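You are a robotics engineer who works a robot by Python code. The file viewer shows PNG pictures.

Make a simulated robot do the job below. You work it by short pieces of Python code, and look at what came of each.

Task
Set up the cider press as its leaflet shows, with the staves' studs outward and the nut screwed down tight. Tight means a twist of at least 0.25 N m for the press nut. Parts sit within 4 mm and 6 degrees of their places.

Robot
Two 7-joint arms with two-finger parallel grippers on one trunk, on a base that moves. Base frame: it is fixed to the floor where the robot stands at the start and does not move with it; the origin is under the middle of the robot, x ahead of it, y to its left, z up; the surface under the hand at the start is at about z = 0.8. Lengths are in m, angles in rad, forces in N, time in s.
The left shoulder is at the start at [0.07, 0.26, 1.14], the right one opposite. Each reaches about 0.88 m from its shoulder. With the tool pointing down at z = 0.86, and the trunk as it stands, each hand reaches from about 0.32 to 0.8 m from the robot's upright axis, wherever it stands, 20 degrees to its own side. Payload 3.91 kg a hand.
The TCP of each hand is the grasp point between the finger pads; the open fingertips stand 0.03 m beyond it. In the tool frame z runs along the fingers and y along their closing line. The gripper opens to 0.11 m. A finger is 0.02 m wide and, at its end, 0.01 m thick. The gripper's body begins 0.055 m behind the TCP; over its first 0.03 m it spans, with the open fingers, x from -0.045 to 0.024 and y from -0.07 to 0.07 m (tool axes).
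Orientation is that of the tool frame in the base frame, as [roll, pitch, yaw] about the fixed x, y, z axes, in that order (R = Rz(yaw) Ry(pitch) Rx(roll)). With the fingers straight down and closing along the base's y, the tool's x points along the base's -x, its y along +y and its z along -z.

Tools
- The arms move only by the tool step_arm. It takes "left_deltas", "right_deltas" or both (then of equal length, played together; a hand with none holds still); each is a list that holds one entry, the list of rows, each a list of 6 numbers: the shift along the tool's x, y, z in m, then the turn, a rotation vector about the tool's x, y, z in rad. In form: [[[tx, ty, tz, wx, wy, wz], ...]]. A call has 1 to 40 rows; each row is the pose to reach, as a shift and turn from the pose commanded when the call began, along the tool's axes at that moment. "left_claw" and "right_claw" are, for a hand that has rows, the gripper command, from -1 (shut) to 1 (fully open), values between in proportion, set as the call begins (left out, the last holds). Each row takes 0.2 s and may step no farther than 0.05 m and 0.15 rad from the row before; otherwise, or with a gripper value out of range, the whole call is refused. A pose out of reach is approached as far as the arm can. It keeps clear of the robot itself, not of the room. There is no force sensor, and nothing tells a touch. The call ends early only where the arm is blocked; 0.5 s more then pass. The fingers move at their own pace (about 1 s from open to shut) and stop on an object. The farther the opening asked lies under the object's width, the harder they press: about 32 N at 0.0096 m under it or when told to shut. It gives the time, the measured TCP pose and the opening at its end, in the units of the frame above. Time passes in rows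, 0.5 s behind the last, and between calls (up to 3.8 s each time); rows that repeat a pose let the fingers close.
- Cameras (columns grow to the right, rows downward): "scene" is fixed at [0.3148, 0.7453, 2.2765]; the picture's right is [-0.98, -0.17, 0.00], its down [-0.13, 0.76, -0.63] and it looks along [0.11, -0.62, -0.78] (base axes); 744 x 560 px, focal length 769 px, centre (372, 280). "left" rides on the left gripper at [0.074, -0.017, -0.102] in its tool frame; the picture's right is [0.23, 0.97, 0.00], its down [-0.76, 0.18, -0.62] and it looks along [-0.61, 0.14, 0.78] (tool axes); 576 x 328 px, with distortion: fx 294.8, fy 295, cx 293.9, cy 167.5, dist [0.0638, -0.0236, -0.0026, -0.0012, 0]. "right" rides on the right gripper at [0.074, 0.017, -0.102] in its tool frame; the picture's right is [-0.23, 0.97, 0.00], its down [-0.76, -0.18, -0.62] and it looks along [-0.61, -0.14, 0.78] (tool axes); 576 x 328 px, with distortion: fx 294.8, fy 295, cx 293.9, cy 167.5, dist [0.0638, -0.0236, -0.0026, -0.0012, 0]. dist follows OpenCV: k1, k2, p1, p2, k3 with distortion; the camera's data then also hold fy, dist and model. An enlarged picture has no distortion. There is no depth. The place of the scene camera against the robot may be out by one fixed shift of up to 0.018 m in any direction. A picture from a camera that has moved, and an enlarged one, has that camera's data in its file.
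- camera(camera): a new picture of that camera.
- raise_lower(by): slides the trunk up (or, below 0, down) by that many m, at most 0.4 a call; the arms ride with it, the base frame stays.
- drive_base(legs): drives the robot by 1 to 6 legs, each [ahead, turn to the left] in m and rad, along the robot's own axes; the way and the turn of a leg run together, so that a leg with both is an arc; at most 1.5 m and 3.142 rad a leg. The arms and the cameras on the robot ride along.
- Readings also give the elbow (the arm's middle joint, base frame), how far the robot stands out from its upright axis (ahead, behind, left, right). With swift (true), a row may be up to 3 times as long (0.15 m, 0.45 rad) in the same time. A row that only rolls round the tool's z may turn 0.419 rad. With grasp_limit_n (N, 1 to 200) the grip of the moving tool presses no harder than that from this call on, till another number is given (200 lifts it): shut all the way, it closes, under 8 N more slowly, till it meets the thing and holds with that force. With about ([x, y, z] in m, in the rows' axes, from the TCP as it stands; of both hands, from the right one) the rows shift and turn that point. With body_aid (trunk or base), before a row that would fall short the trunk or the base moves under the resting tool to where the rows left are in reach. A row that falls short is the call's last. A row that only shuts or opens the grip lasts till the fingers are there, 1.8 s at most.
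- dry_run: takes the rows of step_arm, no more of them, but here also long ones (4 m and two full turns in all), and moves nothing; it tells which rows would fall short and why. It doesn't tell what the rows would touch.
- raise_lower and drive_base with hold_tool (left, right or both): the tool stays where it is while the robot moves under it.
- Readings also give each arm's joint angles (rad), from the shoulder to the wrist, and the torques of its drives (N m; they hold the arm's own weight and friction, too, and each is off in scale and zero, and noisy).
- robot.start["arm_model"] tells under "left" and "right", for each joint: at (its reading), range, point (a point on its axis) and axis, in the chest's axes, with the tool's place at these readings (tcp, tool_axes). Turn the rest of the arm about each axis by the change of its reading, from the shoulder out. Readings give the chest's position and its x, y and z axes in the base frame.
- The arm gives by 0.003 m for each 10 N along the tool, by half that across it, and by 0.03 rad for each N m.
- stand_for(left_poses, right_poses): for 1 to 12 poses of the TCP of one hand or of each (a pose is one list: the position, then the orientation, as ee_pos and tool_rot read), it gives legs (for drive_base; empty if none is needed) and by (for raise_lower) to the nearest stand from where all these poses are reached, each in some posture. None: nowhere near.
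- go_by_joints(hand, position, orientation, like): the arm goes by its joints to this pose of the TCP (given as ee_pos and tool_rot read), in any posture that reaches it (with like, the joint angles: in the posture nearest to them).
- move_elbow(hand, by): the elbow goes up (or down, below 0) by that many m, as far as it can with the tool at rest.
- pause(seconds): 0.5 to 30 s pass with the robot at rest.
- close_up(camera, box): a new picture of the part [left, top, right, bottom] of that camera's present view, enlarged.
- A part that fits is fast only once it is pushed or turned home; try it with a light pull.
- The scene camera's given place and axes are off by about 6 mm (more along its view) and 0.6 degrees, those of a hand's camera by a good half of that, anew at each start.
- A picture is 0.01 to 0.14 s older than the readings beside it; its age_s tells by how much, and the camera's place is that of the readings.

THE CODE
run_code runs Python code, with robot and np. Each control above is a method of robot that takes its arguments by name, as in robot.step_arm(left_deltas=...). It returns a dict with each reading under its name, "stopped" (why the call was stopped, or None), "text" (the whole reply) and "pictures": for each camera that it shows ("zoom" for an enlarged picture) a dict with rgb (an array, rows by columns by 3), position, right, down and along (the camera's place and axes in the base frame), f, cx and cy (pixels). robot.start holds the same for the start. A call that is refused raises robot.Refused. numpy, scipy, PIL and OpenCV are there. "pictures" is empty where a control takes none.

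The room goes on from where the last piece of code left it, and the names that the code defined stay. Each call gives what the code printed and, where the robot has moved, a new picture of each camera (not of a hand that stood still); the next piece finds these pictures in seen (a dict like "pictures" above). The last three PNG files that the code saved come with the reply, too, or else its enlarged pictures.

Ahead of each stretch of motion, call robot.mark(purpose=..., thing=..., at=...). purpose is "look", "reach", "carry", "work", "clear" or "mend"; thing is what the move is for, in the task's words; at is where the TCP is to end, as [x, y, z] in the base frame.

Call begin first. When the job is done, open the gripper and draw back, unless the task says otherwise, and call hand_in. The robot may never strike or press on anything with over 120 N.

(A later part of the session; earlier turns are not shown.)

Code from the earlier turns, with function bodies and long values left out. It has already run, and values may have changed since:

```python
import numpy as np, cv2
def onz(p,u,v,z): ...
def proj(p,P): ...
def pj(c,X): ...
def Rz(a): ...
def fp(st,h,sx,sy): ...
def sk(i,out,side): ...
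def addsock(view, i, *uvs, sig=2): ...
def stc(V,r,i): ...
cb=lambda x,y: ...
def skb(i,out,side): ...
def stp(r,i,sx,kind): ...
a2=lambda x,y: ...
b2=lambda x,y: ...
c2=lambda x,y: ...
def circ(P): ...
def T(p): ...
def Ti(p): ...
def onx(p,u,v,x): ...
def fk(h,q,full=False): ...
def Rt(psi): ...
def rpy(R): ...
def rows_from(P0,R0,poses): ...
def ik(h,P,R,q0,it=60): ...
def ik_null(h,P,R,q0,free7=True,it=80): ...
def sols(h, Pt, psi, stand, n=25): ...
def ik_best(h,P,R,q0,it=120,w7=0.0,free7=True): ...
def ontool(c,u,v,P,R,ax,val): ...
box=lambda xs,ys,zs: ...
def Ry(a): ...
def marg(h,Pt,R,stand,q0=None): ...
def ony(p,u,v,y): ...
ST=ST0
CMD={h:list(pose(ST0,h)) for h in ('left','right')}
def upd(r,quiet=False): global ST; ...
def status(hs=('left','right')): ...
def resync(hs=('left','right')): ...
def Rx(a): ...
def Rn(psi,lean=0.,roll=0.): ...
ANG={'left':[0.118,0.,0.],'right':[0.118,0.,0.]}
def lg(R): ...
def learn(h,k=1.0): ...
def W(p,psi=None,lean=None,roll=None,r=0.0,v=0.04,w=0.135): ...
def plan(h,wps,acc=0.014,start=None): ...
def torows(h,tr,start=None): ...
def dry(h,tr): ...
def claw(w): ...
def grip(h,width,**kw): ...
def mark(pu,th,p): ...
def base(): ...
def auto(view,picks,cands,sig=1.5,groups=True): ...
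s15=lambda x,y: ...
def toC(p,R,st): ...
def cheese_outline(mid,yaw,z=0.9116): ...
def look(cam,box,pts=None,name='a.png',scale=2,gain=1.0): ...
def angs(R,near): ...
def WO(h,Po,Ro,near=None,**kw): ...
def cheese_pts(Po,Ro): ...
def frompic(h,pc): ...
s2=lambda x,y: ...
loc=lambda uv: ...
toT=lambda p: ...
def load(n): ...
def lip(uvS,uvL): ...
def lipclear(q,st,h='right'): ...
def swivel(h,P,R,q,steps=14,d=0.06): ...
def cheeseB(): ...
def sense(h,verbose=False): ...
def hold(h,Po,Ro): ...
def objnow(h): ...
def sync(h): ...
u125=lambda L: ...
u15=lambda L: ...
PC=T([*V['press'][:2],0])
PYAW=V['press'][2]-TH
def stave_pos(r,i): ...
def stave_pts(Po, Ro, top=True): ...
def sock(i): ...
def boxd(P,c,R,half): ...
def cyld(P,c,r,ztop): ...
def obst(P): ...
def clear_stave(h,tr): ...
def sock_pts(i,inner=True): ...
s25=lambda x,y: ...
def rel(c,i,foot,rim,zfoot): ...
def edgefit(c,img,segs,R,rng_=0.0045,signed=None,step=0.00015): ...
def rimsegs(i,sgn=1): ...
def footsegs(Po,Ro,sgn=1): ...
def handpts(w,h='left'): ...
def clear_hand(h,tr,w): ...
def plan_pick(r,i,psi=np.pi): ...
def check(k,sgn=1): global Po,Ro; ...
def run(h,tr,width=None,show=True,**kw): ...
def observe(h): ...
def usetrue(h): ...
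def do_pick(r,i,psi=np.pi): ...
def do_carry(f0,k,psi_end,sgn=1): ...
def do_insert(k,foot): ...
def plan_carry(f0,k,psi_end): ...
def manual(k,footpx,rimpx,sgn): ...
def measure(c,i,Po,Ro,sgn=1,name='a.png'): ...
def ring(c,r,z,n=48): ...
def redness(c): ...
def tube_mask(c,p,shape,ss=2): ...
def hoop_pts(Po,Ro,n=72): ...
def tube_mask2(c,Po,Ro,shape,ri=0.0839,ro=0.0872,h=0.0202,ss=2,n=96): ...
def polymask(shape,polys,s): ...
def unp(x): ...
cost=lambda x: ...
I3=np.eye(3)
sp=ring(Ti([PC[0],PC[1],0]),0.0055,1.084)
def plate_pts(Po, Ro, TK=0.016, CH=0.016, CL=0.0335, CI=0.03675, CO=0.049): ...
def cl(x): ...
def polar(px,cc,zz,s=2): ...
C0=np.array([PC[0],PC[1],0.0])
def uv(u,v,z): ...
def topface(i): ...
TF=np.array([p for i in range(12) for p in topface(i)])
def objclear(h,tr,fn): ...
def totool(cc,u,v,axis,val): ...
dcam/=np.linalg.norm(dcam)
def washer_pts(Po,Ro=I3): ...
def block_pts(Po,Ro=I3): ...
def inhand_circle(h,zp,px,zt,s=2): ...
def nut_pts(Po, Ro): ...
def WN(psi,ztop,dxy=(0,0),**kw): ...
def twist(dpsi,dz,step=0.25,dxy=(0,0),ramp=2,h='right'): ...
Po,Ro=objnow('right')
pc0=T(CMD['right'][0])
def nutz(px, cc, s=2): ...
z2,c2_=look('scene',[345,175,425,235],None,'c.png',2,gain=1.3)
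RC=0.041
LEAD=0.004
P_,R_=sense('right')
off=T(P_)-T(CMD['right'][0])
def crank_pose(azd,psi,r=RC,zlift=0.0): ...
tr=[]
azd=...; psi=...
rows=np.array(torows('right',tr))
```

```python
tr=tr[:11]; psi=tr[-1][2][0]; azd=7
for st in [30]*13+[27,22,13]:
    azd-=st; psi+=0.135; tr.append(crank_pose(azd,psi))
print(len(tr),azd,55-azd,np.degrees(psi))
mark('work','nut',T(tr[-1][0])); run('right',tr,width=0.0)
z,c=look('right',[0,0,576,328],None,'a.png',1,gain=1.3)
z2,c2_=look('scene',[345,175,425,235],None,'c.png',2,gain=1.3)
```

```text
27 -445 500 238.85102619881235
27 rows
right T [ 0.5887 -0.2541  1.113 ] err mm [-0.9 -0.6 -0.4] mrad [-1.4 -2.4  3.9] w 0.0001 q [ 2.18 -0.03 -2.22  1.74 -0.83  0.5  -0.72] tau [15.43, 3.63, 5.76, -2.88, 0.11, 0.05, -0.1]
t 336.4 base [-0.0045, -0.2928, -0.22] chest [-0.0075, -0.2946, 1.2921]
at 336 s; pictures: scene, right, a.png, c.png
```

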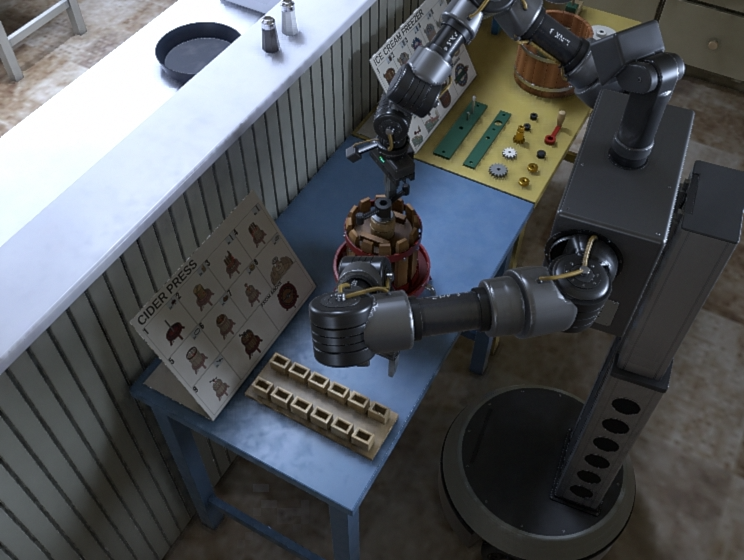

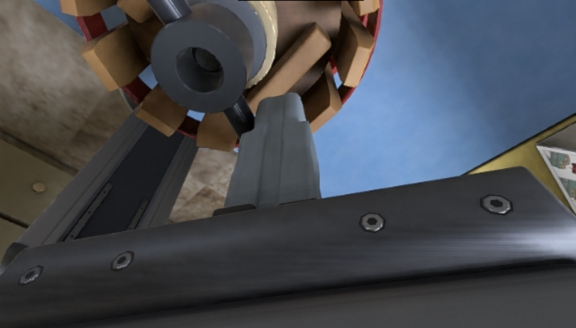

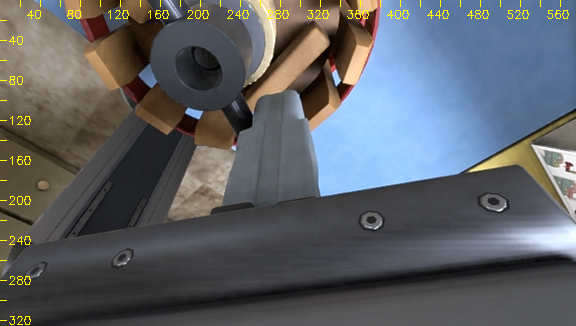

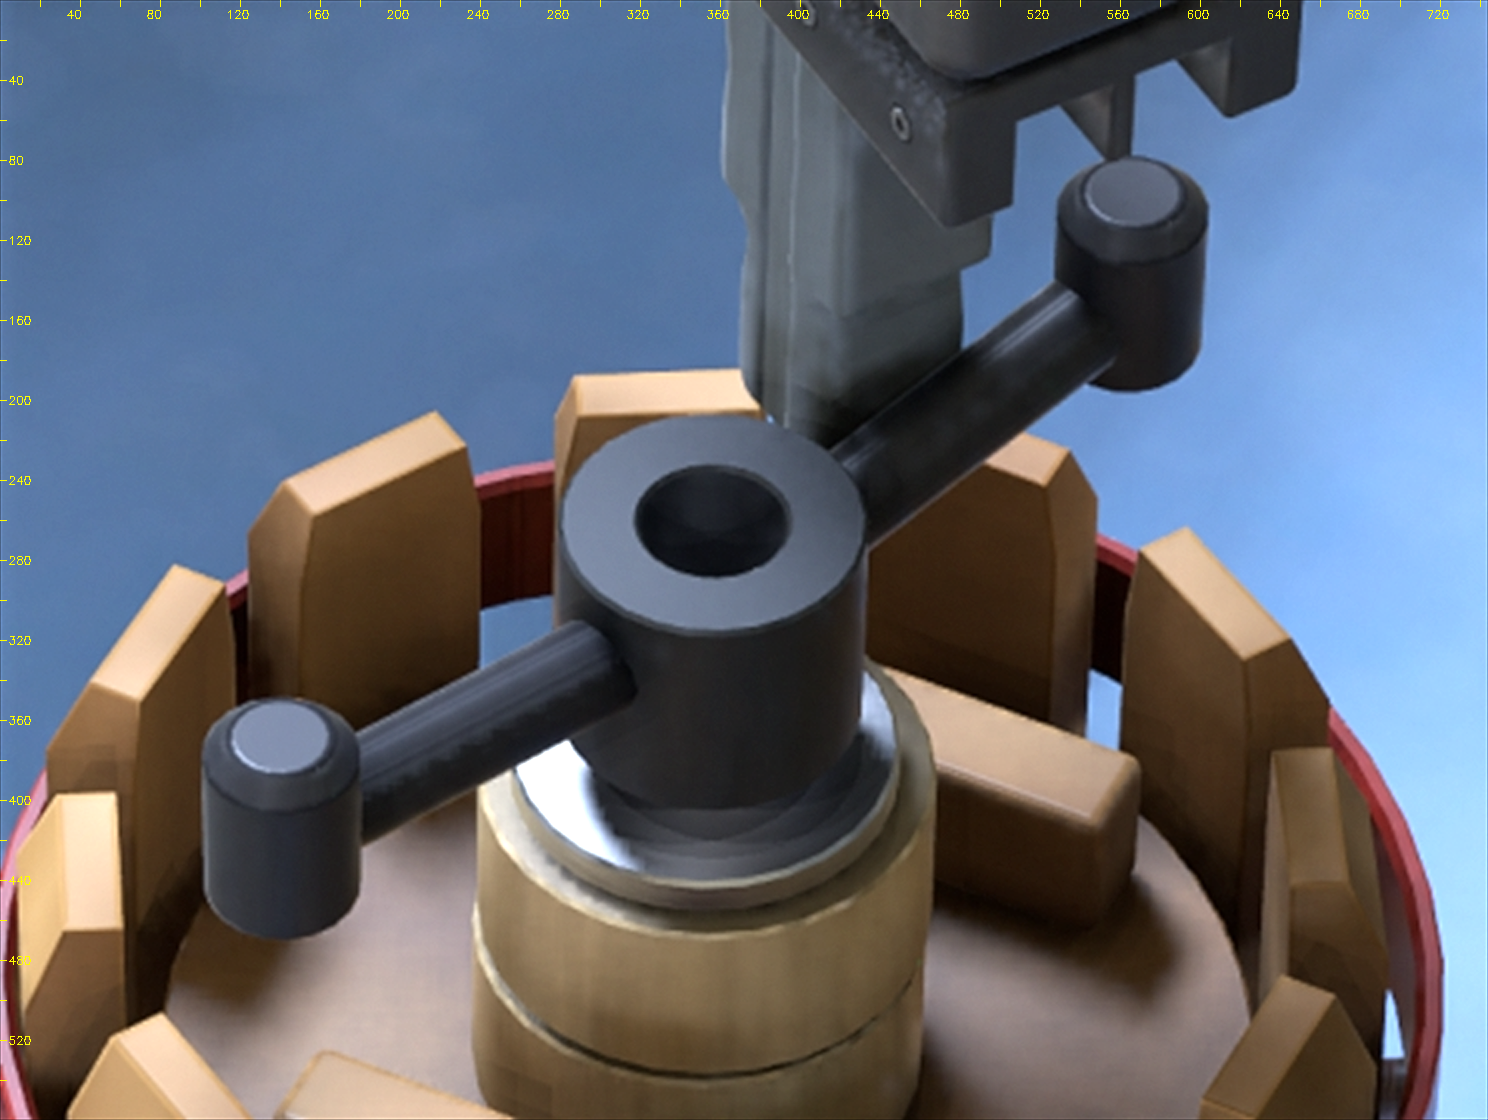

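```python
zt=nutz((714,520.5),c2_)[0]; print('hub top',zt)
def barhead(pa,pb,zt,cc,s=2):
    A_=T(onz(cc,pa[0]/s,pa[1]/s,zt+0.0093)); B_=T(onz(cc,pb[0]/s,pb[1]/s,zt+0.0093)); d=A_-B_
    return np.degrees(np.arctan2(d[1],d[0])).round(1),np.linalg.norm(d).round(4),((A_+B_)/2-C0).round(4)
print(barhead((282,735),(1134,190),zt,c2_))
def edgez(y,r,cc,s=2):
    zs=np.linspace(1.04,1.12,801); uvs=proj(cc,np.array([Ti(C0+r*dcam+[0,0,t]) for t in zs])); return zs[np.argmin(np.abs(uvs[:,1]-y/s))].round(4)
print('hub top edge',edgez(636,0.0179,c2_),'hub bottom',edgez(810,0.0179,c2_),'washer top',edgez(886,0.0228,c2_),'washer bottom',edgez(911,0.0228,c2_),'block top',edgez(938,0.0268,c2_))
```

```text
hub top 1.1009
(np.float64(70.7), np.float64(0.1319), array([ 0.0003, -0.0008,  1.1102]))
hub top edge 1.1003 hub bottom 1.0714 washer top 1.0637 washer bottom 1.0595 block top 1.0592
at 336 s; pictures: none, as the robot has not moved
```

```python
psi=ANG['right'][0]; azd=-445; tr=[]; steps=[10,20]+[30]*14+[28,23,13,6]; print(sum(steps))
psiT=np.radians(70.7-520+720)
for i,st in enumerate(steps):
    azd-=st; tr.append(crank_pose(azd,psi+(psiT-psi)*(i+1)/len(steps)))
pe=T(tr[-1][0]); a=np.radians(azd+8)
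tr+=plan('right',[W(C0+[RC*np.cos(a),RC*np.sin(a),1.138],r=0.012,v=0.02),W(C0+[0,0,1.145],v=0.025)],start=tr[-1])
print(len(tr),dry('right',tr),pe)
mark('work','nut',T(tr[-1][0])); run('right',tr); print(observe('right'))
z,c=look('right',[0,0,576,328],None,'a.png',1,gain=1.3)
z2,c2_=look('scene',[345,175,425,235],None,'c.png',2,gain=1.3)
```

```text
520
25 every row is in reach [ 0.5684 -0.1752  1.1077]
25 rows
right T [ 0.5858 -0.2139  1.1438] err mm [-0.4 -1.4 -1.2] mrad [ 4.3  0.2 -2. ] w 0.0001 q [ 2.22 -0.11 -2.17  1.63 -0.86  0.61 -1.27] tau [15.59, 5.1, 5.32, -3.24, 0.02, 0.09, -0.13]
t 341.7 base [-0.0045, -0.2928, -0.22] chest [-0.0051, -0.2945, 1.2939]
(array([ 0.3, -1.2, -1.3]), array([ 3. ,  1.7, -2.7]))
at 342 s; pictures: scene, right, a.png, c.png
```

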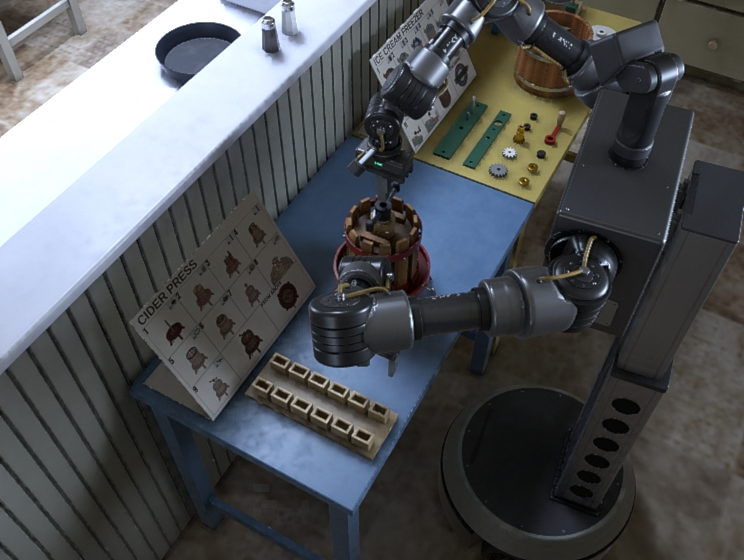

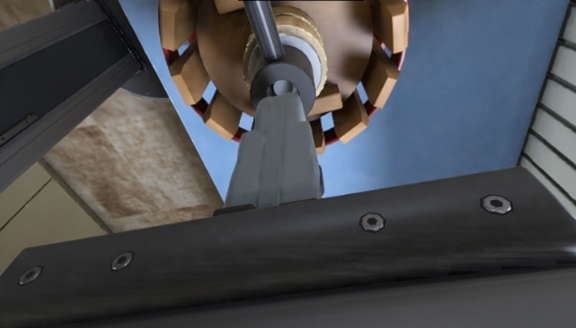

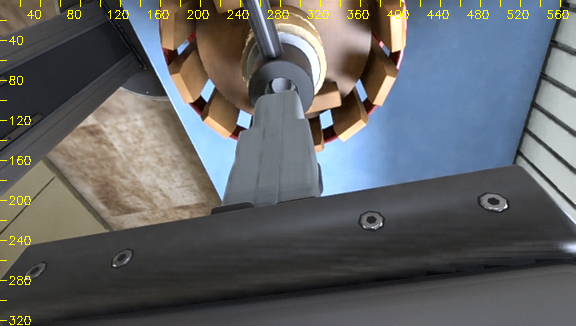

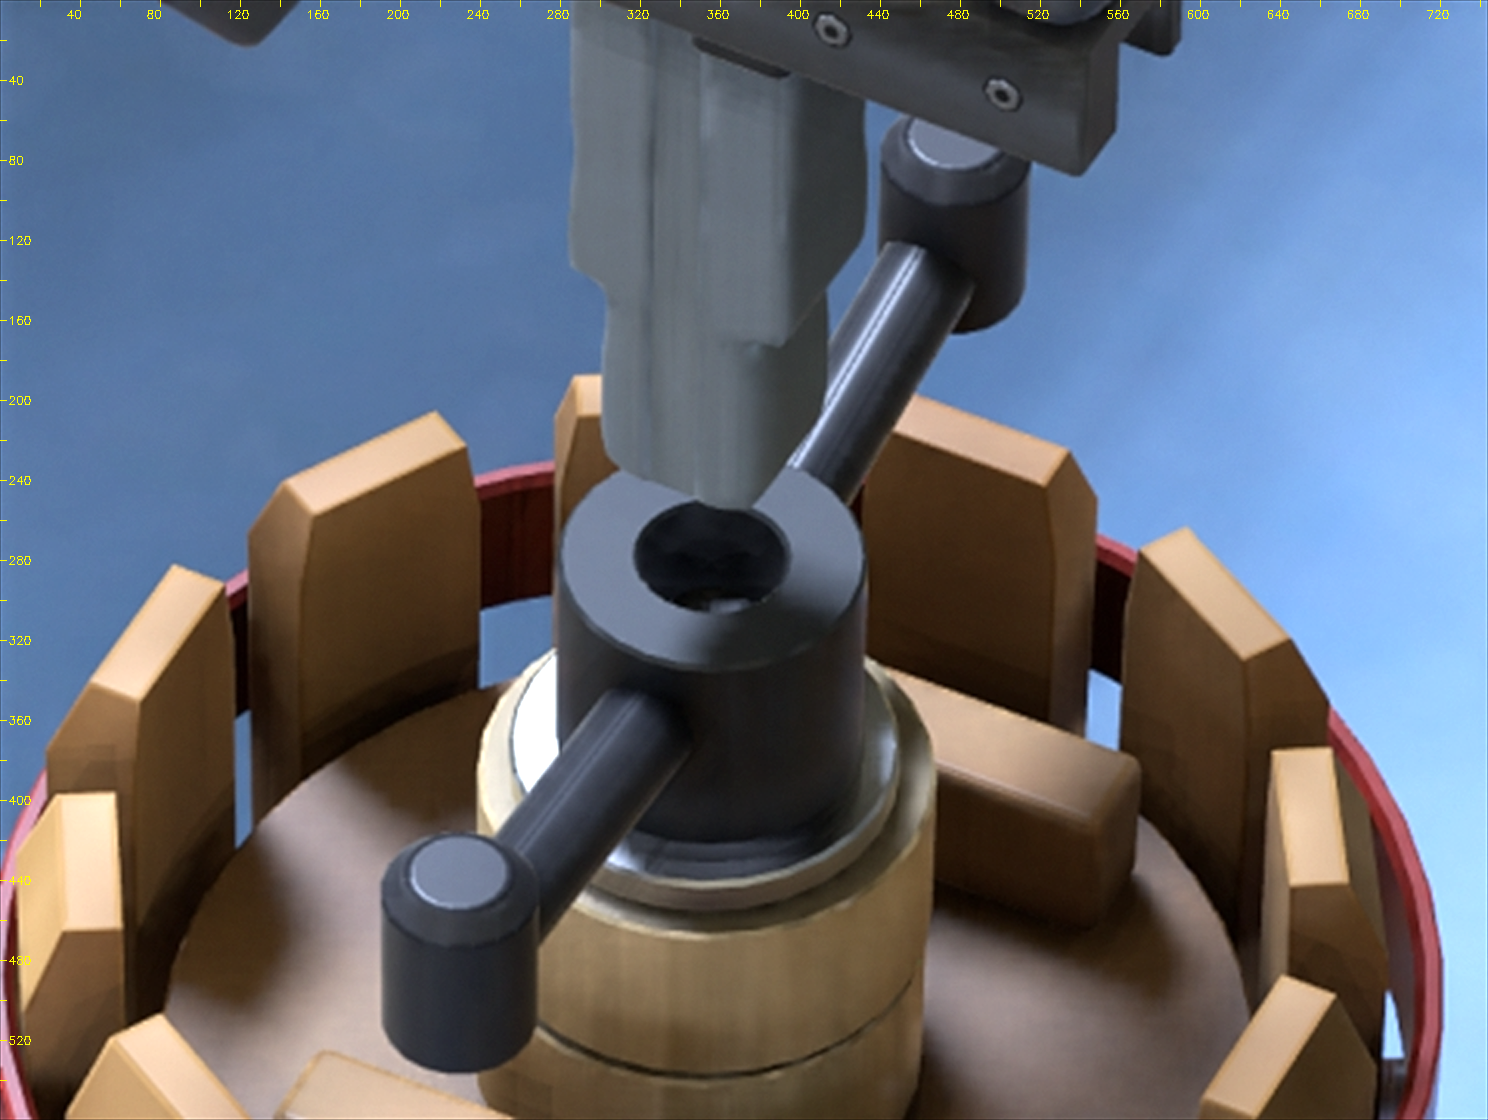

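```python
zt=nutz((713,557),c2_)[0]; hd=barhead((461,871),(957,135),zt,c2_); print(zt,hd,edgez(845,0.0179,c2_))
psg=np.radians(hd[0]+180); usetrue('right'); print(T(CMD['right'][0]))
gz=zt+0.0086
tr=plan('right',[W(C0+[0,0.0003,1.128],psg,0,0,v=0.0042,r=0.002),W(C0+[0,0.0003,gz],psg,0,0,v=0.009)],acc=0.008); print(len(tr))
mark('reach','nut',C0+[0,0,gz]); run('right',tr,width=0.054)
z,c=look('right',[170,20,400,190],nut_pts(C0+[0,0,zt],Rz(psg)),'a.png',2,gain=1.3)
```

```text
1.0949 (np.float64(92.9), np.float64(0.1318), array([ 0.0003, -0.0008,  1.1042])) 1.0655
[ 0.5858 -0.2126  1.1447]
8
8 rows
right T [ 0.5856 -0.2141  1.1032] err mm [-0.7 -1.9 -0.3] mrad [1.4 1.2 2.6] w 0.0536 q [ 2.14 -0.12 -2.2   1.64 -0.83  0.52 -1.3 ] tau [15.7, 5.67, 5.67, -2.86, 0.1, -0.03, -0.11]
t 343.6 base [-0.0045, -0.2928, -0.22] chest [-0.0052, -0.2941, 1.294]
at 344 s; pictures: scene, right, a.png
```

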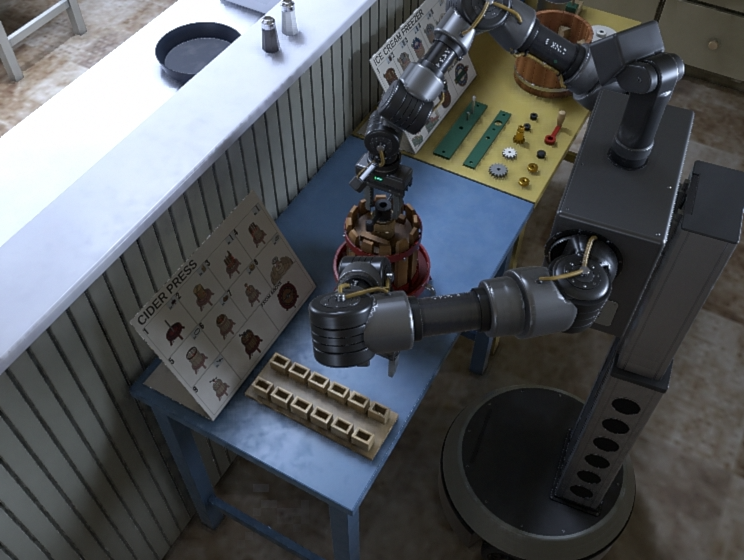

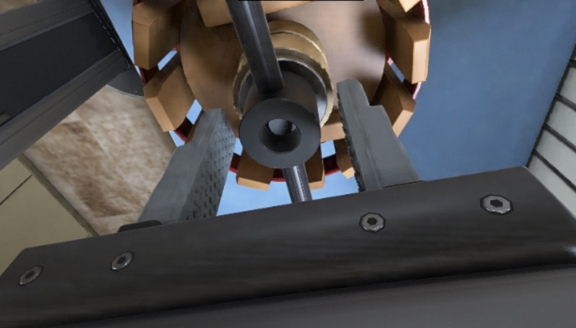

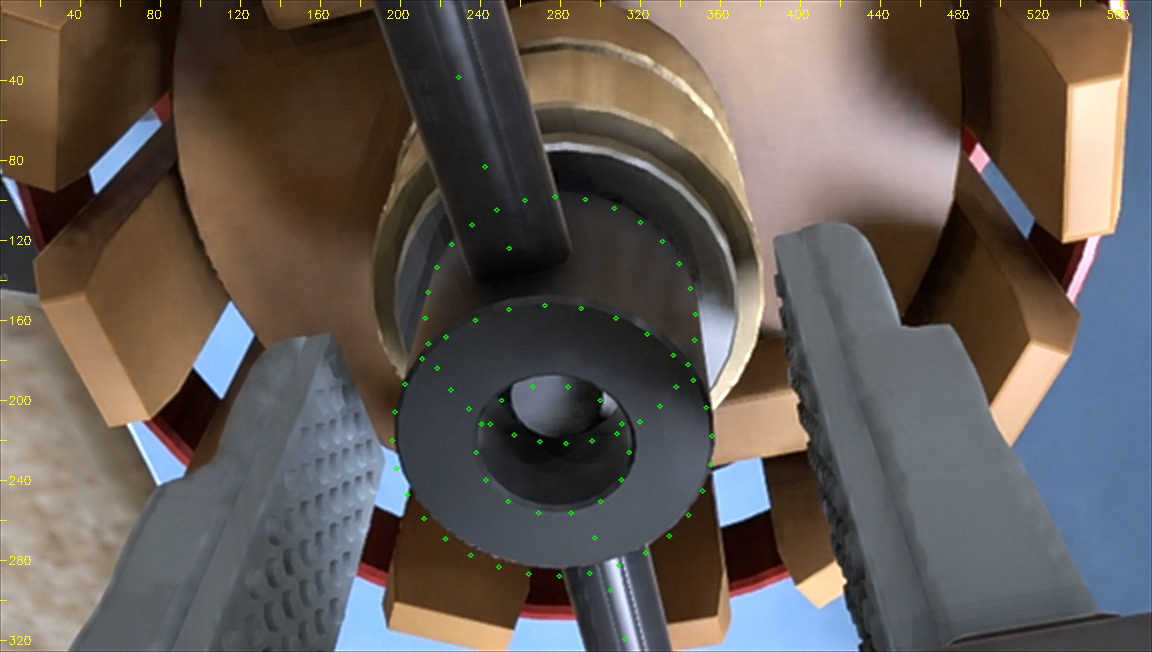

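```python
mark('work','nut',C0+[0,0,gz-0.0016])
grip('right',0.0,grasp_limit_n=22)
TQ=[(0,ST['right_joint torques'][6],ST['right_joint angles'][6])]
if 0.033<ST['right_width']<0.038:
    tr=twist(np.radians(-125),-0.0014,0.27,ramp=2); run('right',tr); print(np.degrees(ANG['right'][0]))
    z,c=look('right',[170,20,400,190],None,'a.png',1,gain=1.3)
    z2,c2_=look('scene',[345,175,425,235],None,'c.png',2,gain=1.3)
```

```text
1 rows
right T [ 0.5849 -0.212   1.1027] err mm [-0.7  0.3 -0.8] mrad [1.4 1.2 2.6] w 0.0358 q [ 2.14 -0.12 -2.2   1.64 -0.83  0.52 -1.3 ] tau [16.82, 5.82, 6.05, -3.93, 0.14, 0.02, -0.15]
t 345.6 base [-0.0045, -0.2928, -0.22] chest [-0.0052, -0.2943, 1.2939]
11 rows
right T [ 0.5857 -0.2131  1.1021] err mm [-0.3 -1.   0. ] mrad [0.4 1.1 7.3] w 0.0357 q [ 1.95 -0.04 -1.88  1.57 -1.24  0.38  0.72] tau [18.47, 3.91, 9.62, -2.62, 0.28, -0.07, -0.06]
t 348.3 base [-0.0045, -0.2928, -0.22] chest [-0.005, -0.2944, 1.2934]
147.89999999999995
at 348 s; pictures: scene, right, a.png, c.png
```

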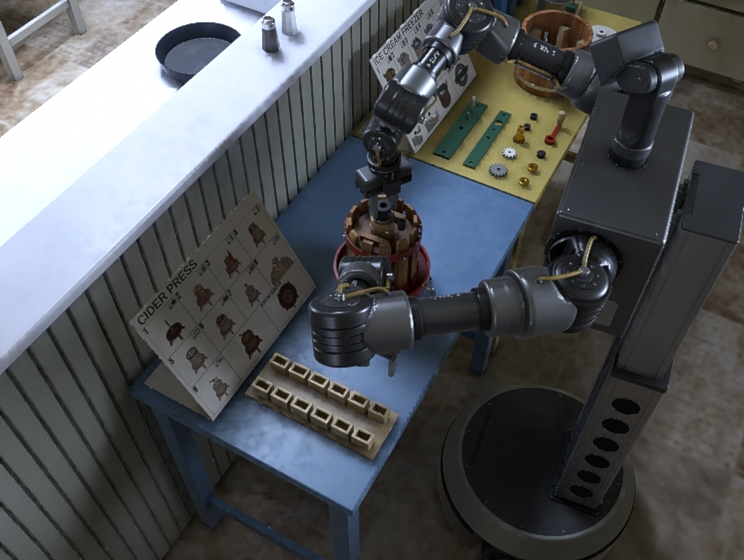

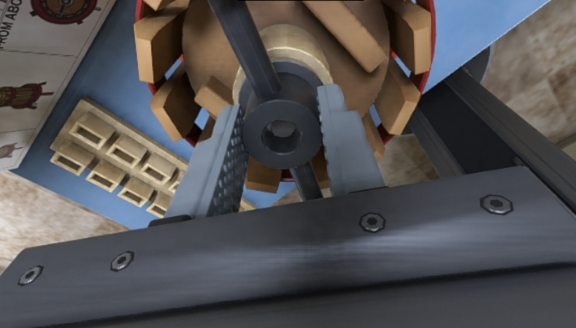

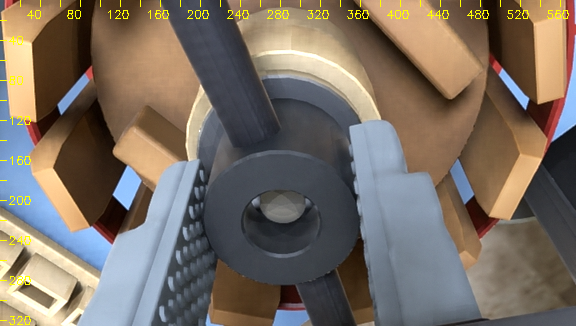

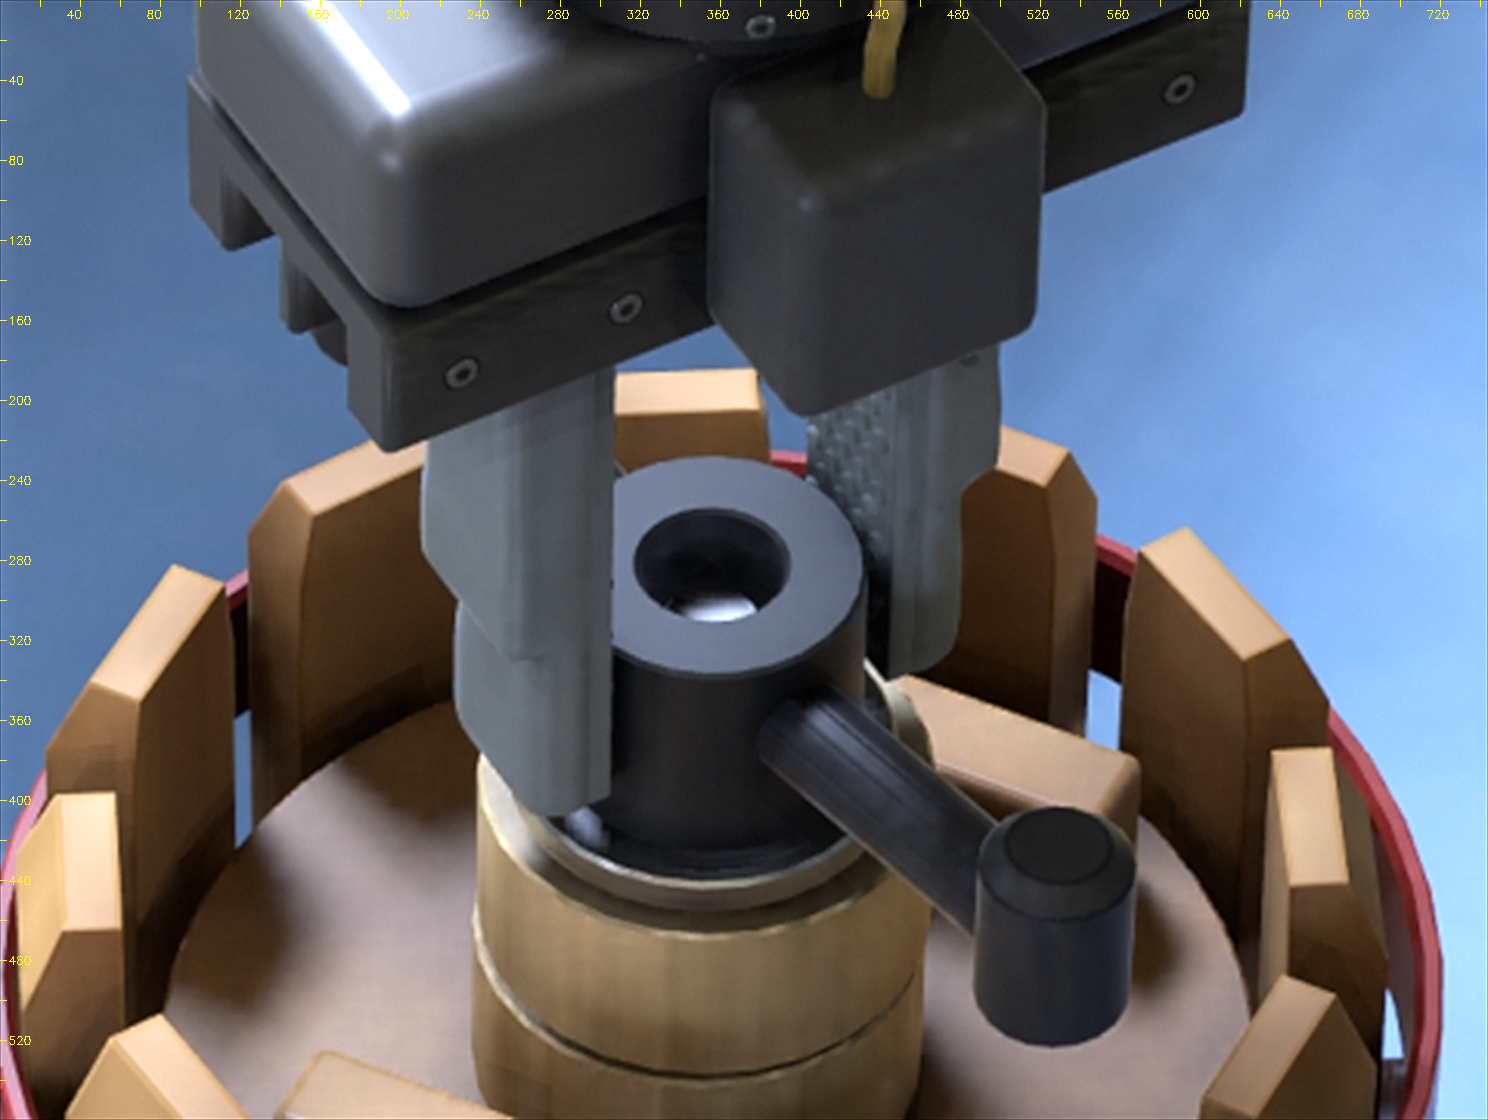

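```python
def knobaz(px,zt,cc,s=2):
    A_=T(onz(cc,px[0]/s,px[1]/s,zt+0.0093))-C0-[0.0003,-0.0008,0]; return np.degrees(np.arctan2(A_[1],A_[0])).round(1),np.hypot(A_[0],A_[1]).round(4)
zt=nutz((713,564.5),c2_)[0]; print(zt,knobaz((1058,845),zt,c2_))
tr=twist(np.radians(-25),-0.0002,0.14,ramp=1); run('right',tr); print(np.degrees(ANG['right'][0]))
z,c=look('right',[170,20,400,190],None,'a.png',1,gain=1.3)
z2,c2_=look('scene',[345,175,425,235],None,'c.png',2,gain=1.3)
```

```text
1.0936 (np.float64(154.5), np.float64(0.0659))
5 rows
right T [ 0.5852 -0.2127  1.102 ] err mm [-0.6 -0.4  0.1] mrad [ 0.4 -1.5  5.6] w 0.0359 q [ 1.95 -0.04 -1.89  1.58 -1.23  0.38  1.16] tau [16.43, 3.66, 7.9, -1.66, 0.11, -0.39, 0.13]
t 350.1 base [-0.0045, -0.2928, -0.22] chest [-0.0059, -0.2953, 1.2935]
122.89999999999996
at 350 s; pictures: scene, right, a.png, c.png
```

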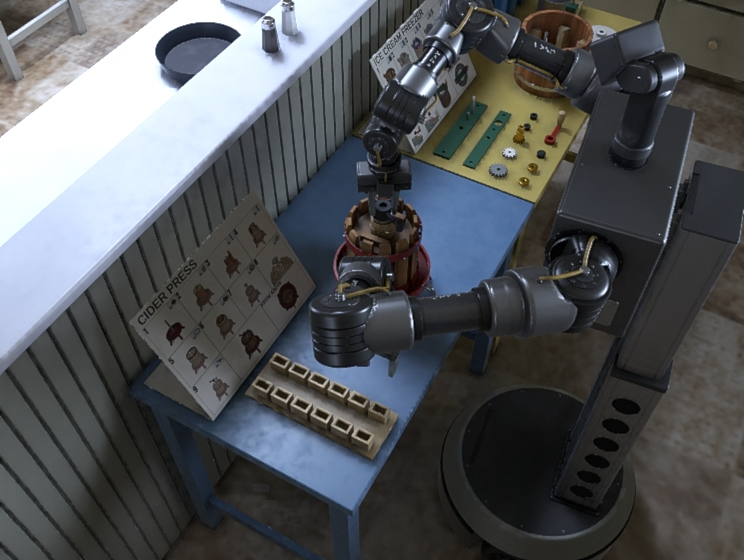

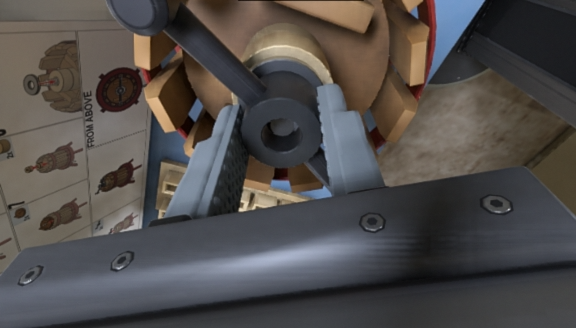

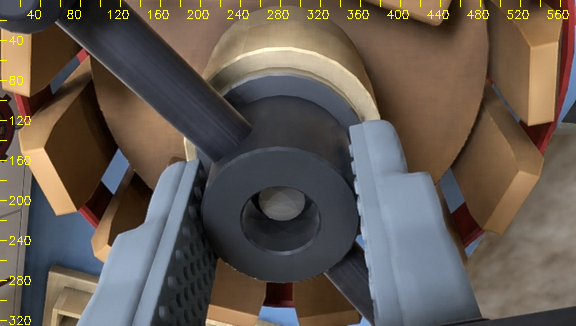

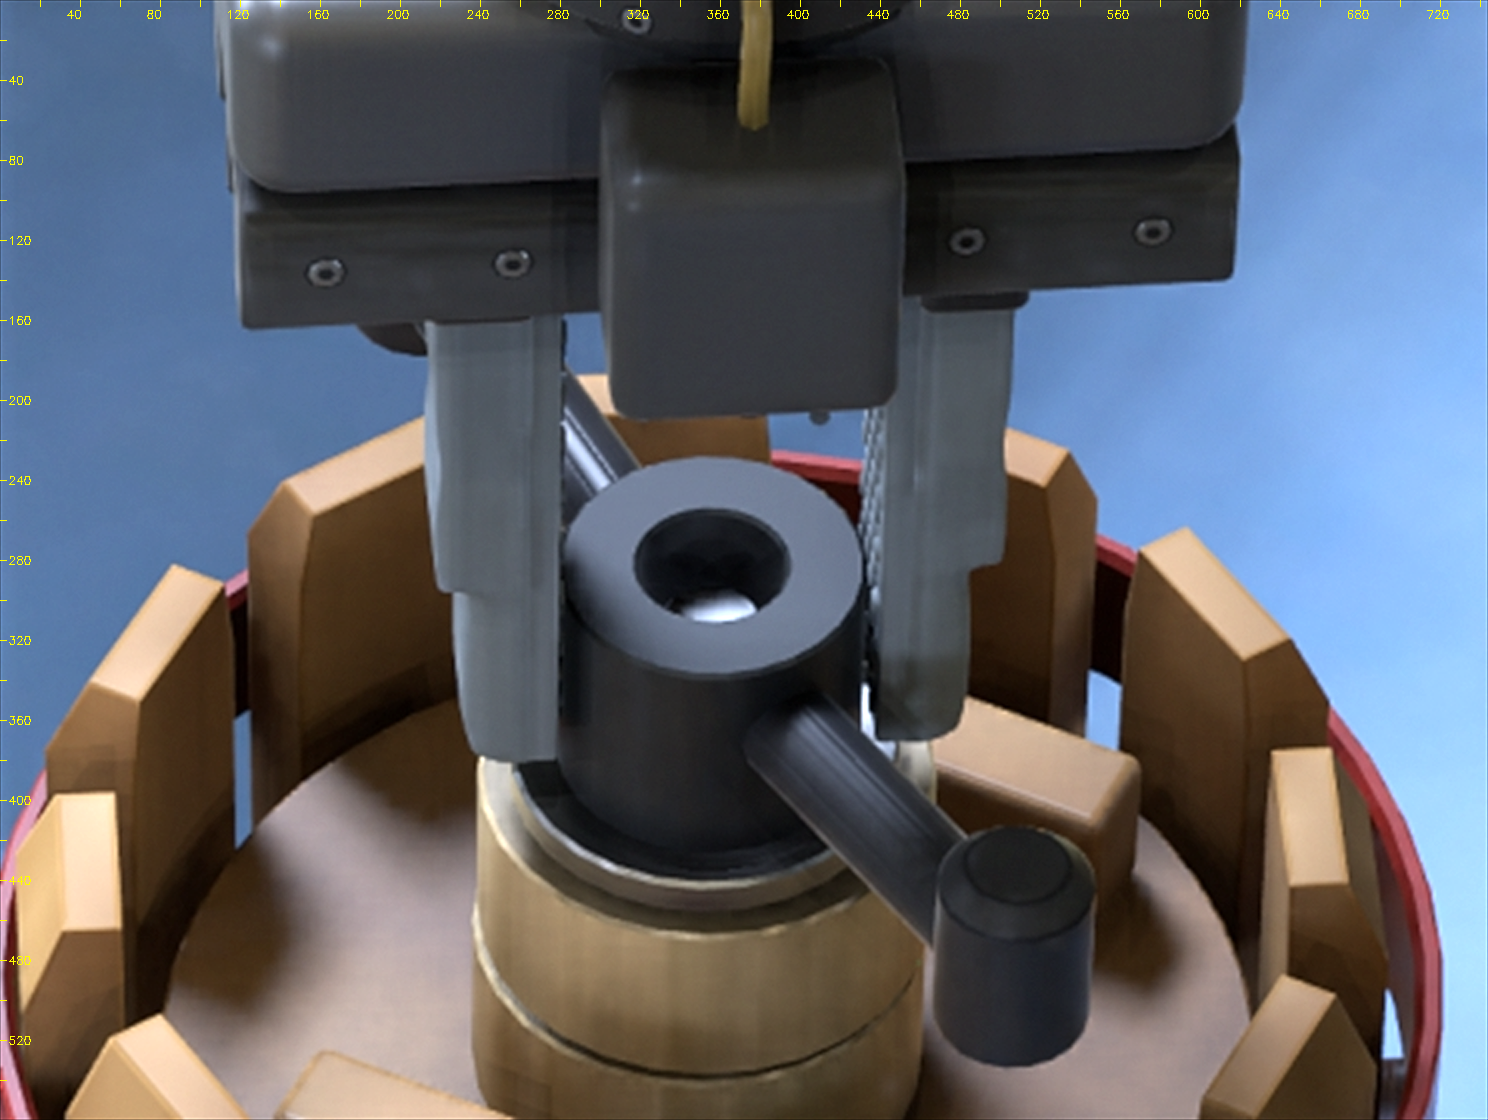

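```python
print(knobaz((1020,866),zt,c2_))
tr=twist(np.radians(-20),0.0,0.09,ramp=1); run('right',tr,width=0.0,grasp_limit_n=200); print(np.degrees(ANG['right'][0]))
z,c=look('right',[170,20,400,190],None,'a.png',1,gain=1.3)
z2,c2_=look('scene',[345,175,425,235],None,'c.png',2,gain=1.3)
```

```text
(np.float64(149.8), np.float64(0.0662))
5 rows
right T [ 0.5851 -0.2124  1.1017] err mm [-0.6 -0.1 -0.2] mrad [-0.9  0.7 20.6] w 0.0347 q [ 1.96 -0.05 -1.91  1.58 -1.22  0.39  1.5 ] tau [15.96, 3.72, 7.65, -1.67, -0.14, 0.01, 0.41]
t 351.5 base [-0.0045, -0.2928, -0.22] chest [-0.0068, -0.2949, 1.2911]
102.89999999999996
at 351 s; pictures: scene, right, a.png, c.png
```

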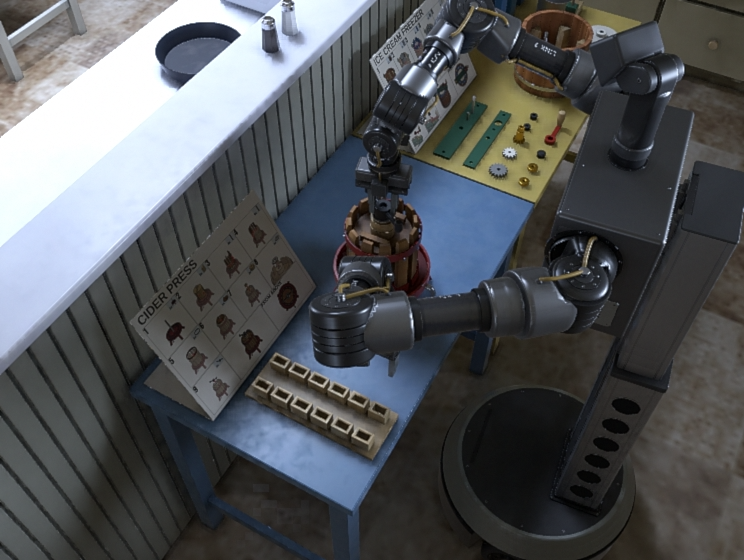

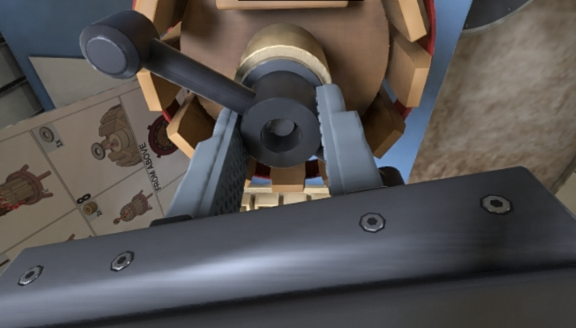

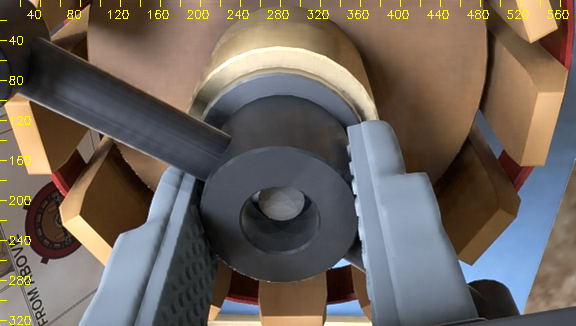

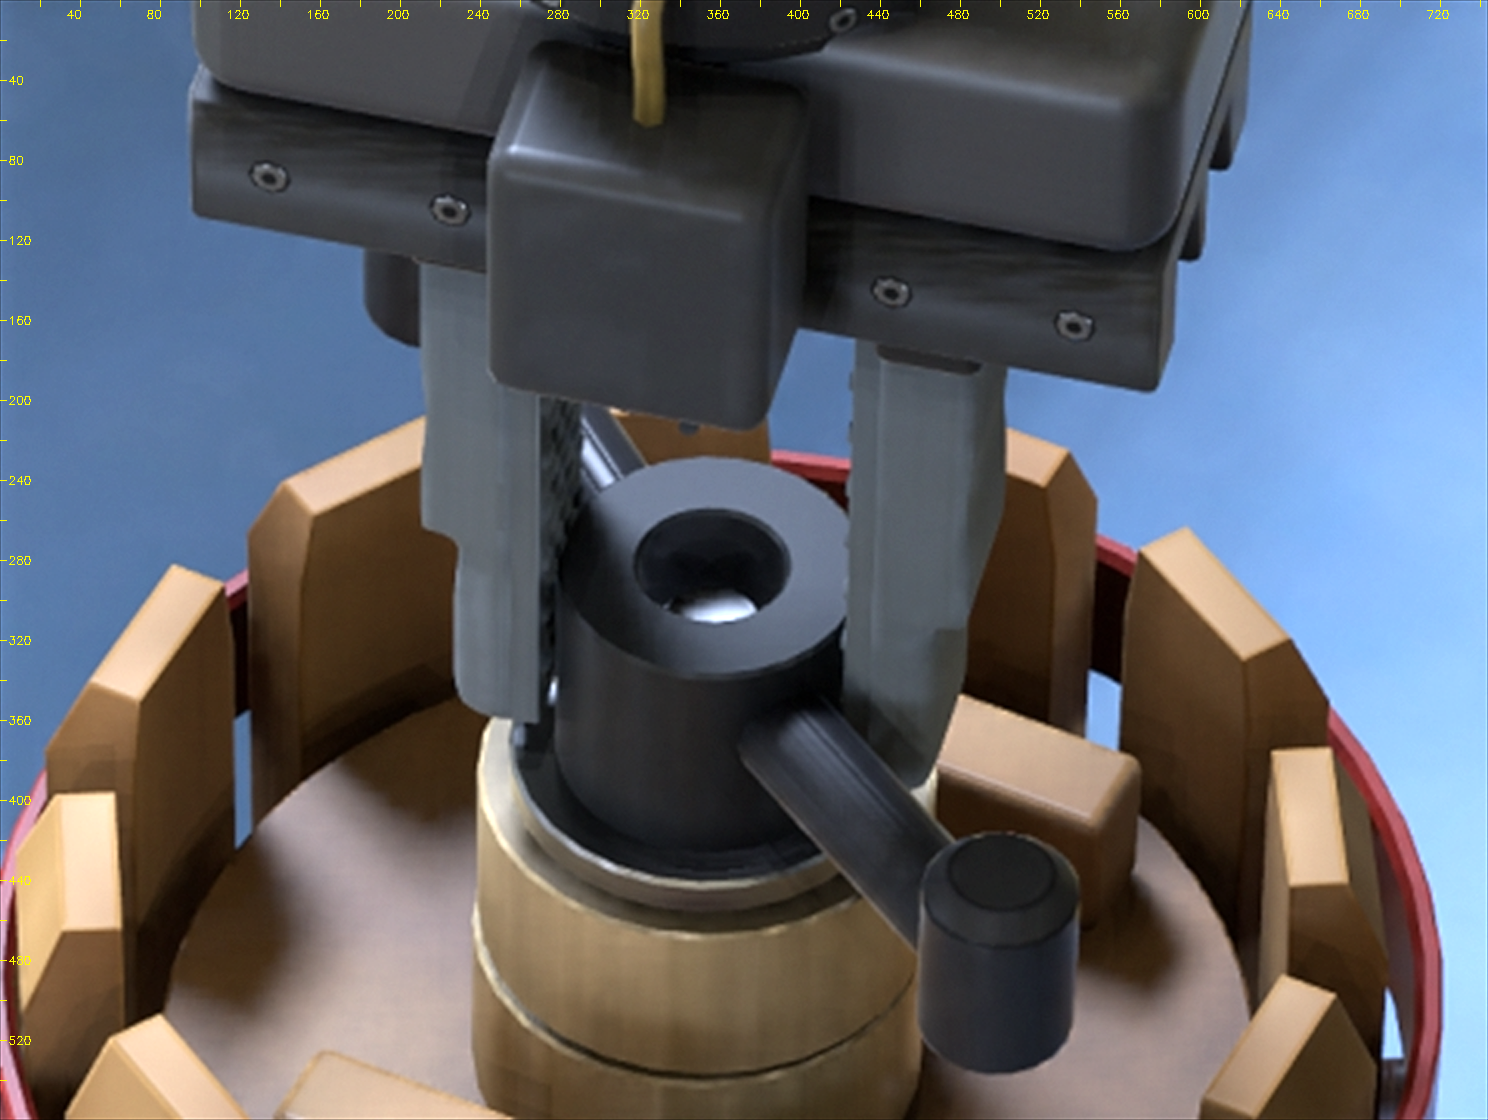

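```python
print(knobaz((1003,872),zt,c2_))
rest=np.array([0.47,-0.48,1.12]); mark('clear','nut',rest)
grip('right',0.08)
if ST['right_width']>0.06:
    usetrue('right'); p0=T(CMD['right'][0])
    wps=[W([p0[0],p0[1],1.175],r=0.025,v=0.025),W([0.53,-0.37,1.17],r=0.06),W(rest,v=0.04)]
    tr=plan('right',wps); print(len(tr),dry('right',tr))
    run('right',tr,width=0.11)
    z2,c2_=look('scene',[335,185,429,265],np.r_[sp,TF,hoop_pts(np.array([PC[0],PC[1],1.005]),I3,36),plate_pts(np.array([PC[0],PC[1],1.011]),Rz(PYAW),CH=0.018)],'c.png',2)
    z3,c3=look('scene',[345,175,425,235],None,'a.png',2,gain=1.3)
```

```text
(np.float64(147.9), np.float64(0.0661))
1 rows
right T [ 0.5853 -0.2124  1.1019] err mm [-0.5 -0.2  0. ] mrad [-2.6  3.9 -0.4] w 0.08 q [ 1.96 -0.05 -1.9   1.58 -1.22  0.39  1.52] tau [16.17, 3.1, 7.87, -1.7, 0.03, 0.01, -0.05]
t 352.4 base [-0.0045, -0.2928, -0.22] chest [-0.0067, -0.2948, 1.2911]
13 every row is in reach
13 rows
right T [ 0.4706 -0.4821  1.12  ] err mm [-0.1 -2.2  0. ] mrad [1.4 3.5 2.7] w 0.11 q [ 2.51  0.41 -2.56  2.51 -0.65  0.18  1.64] tau [10.53, -2.63, 4.22, -1.2, -0.06, 0.1, -0.1]
t 355.9 base [-0.0045, -0.2928, -0.22] chest [-0.0059, -0.295, 1.2927]
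at 356 s; pictures: scene, right, c.png, a.png
```

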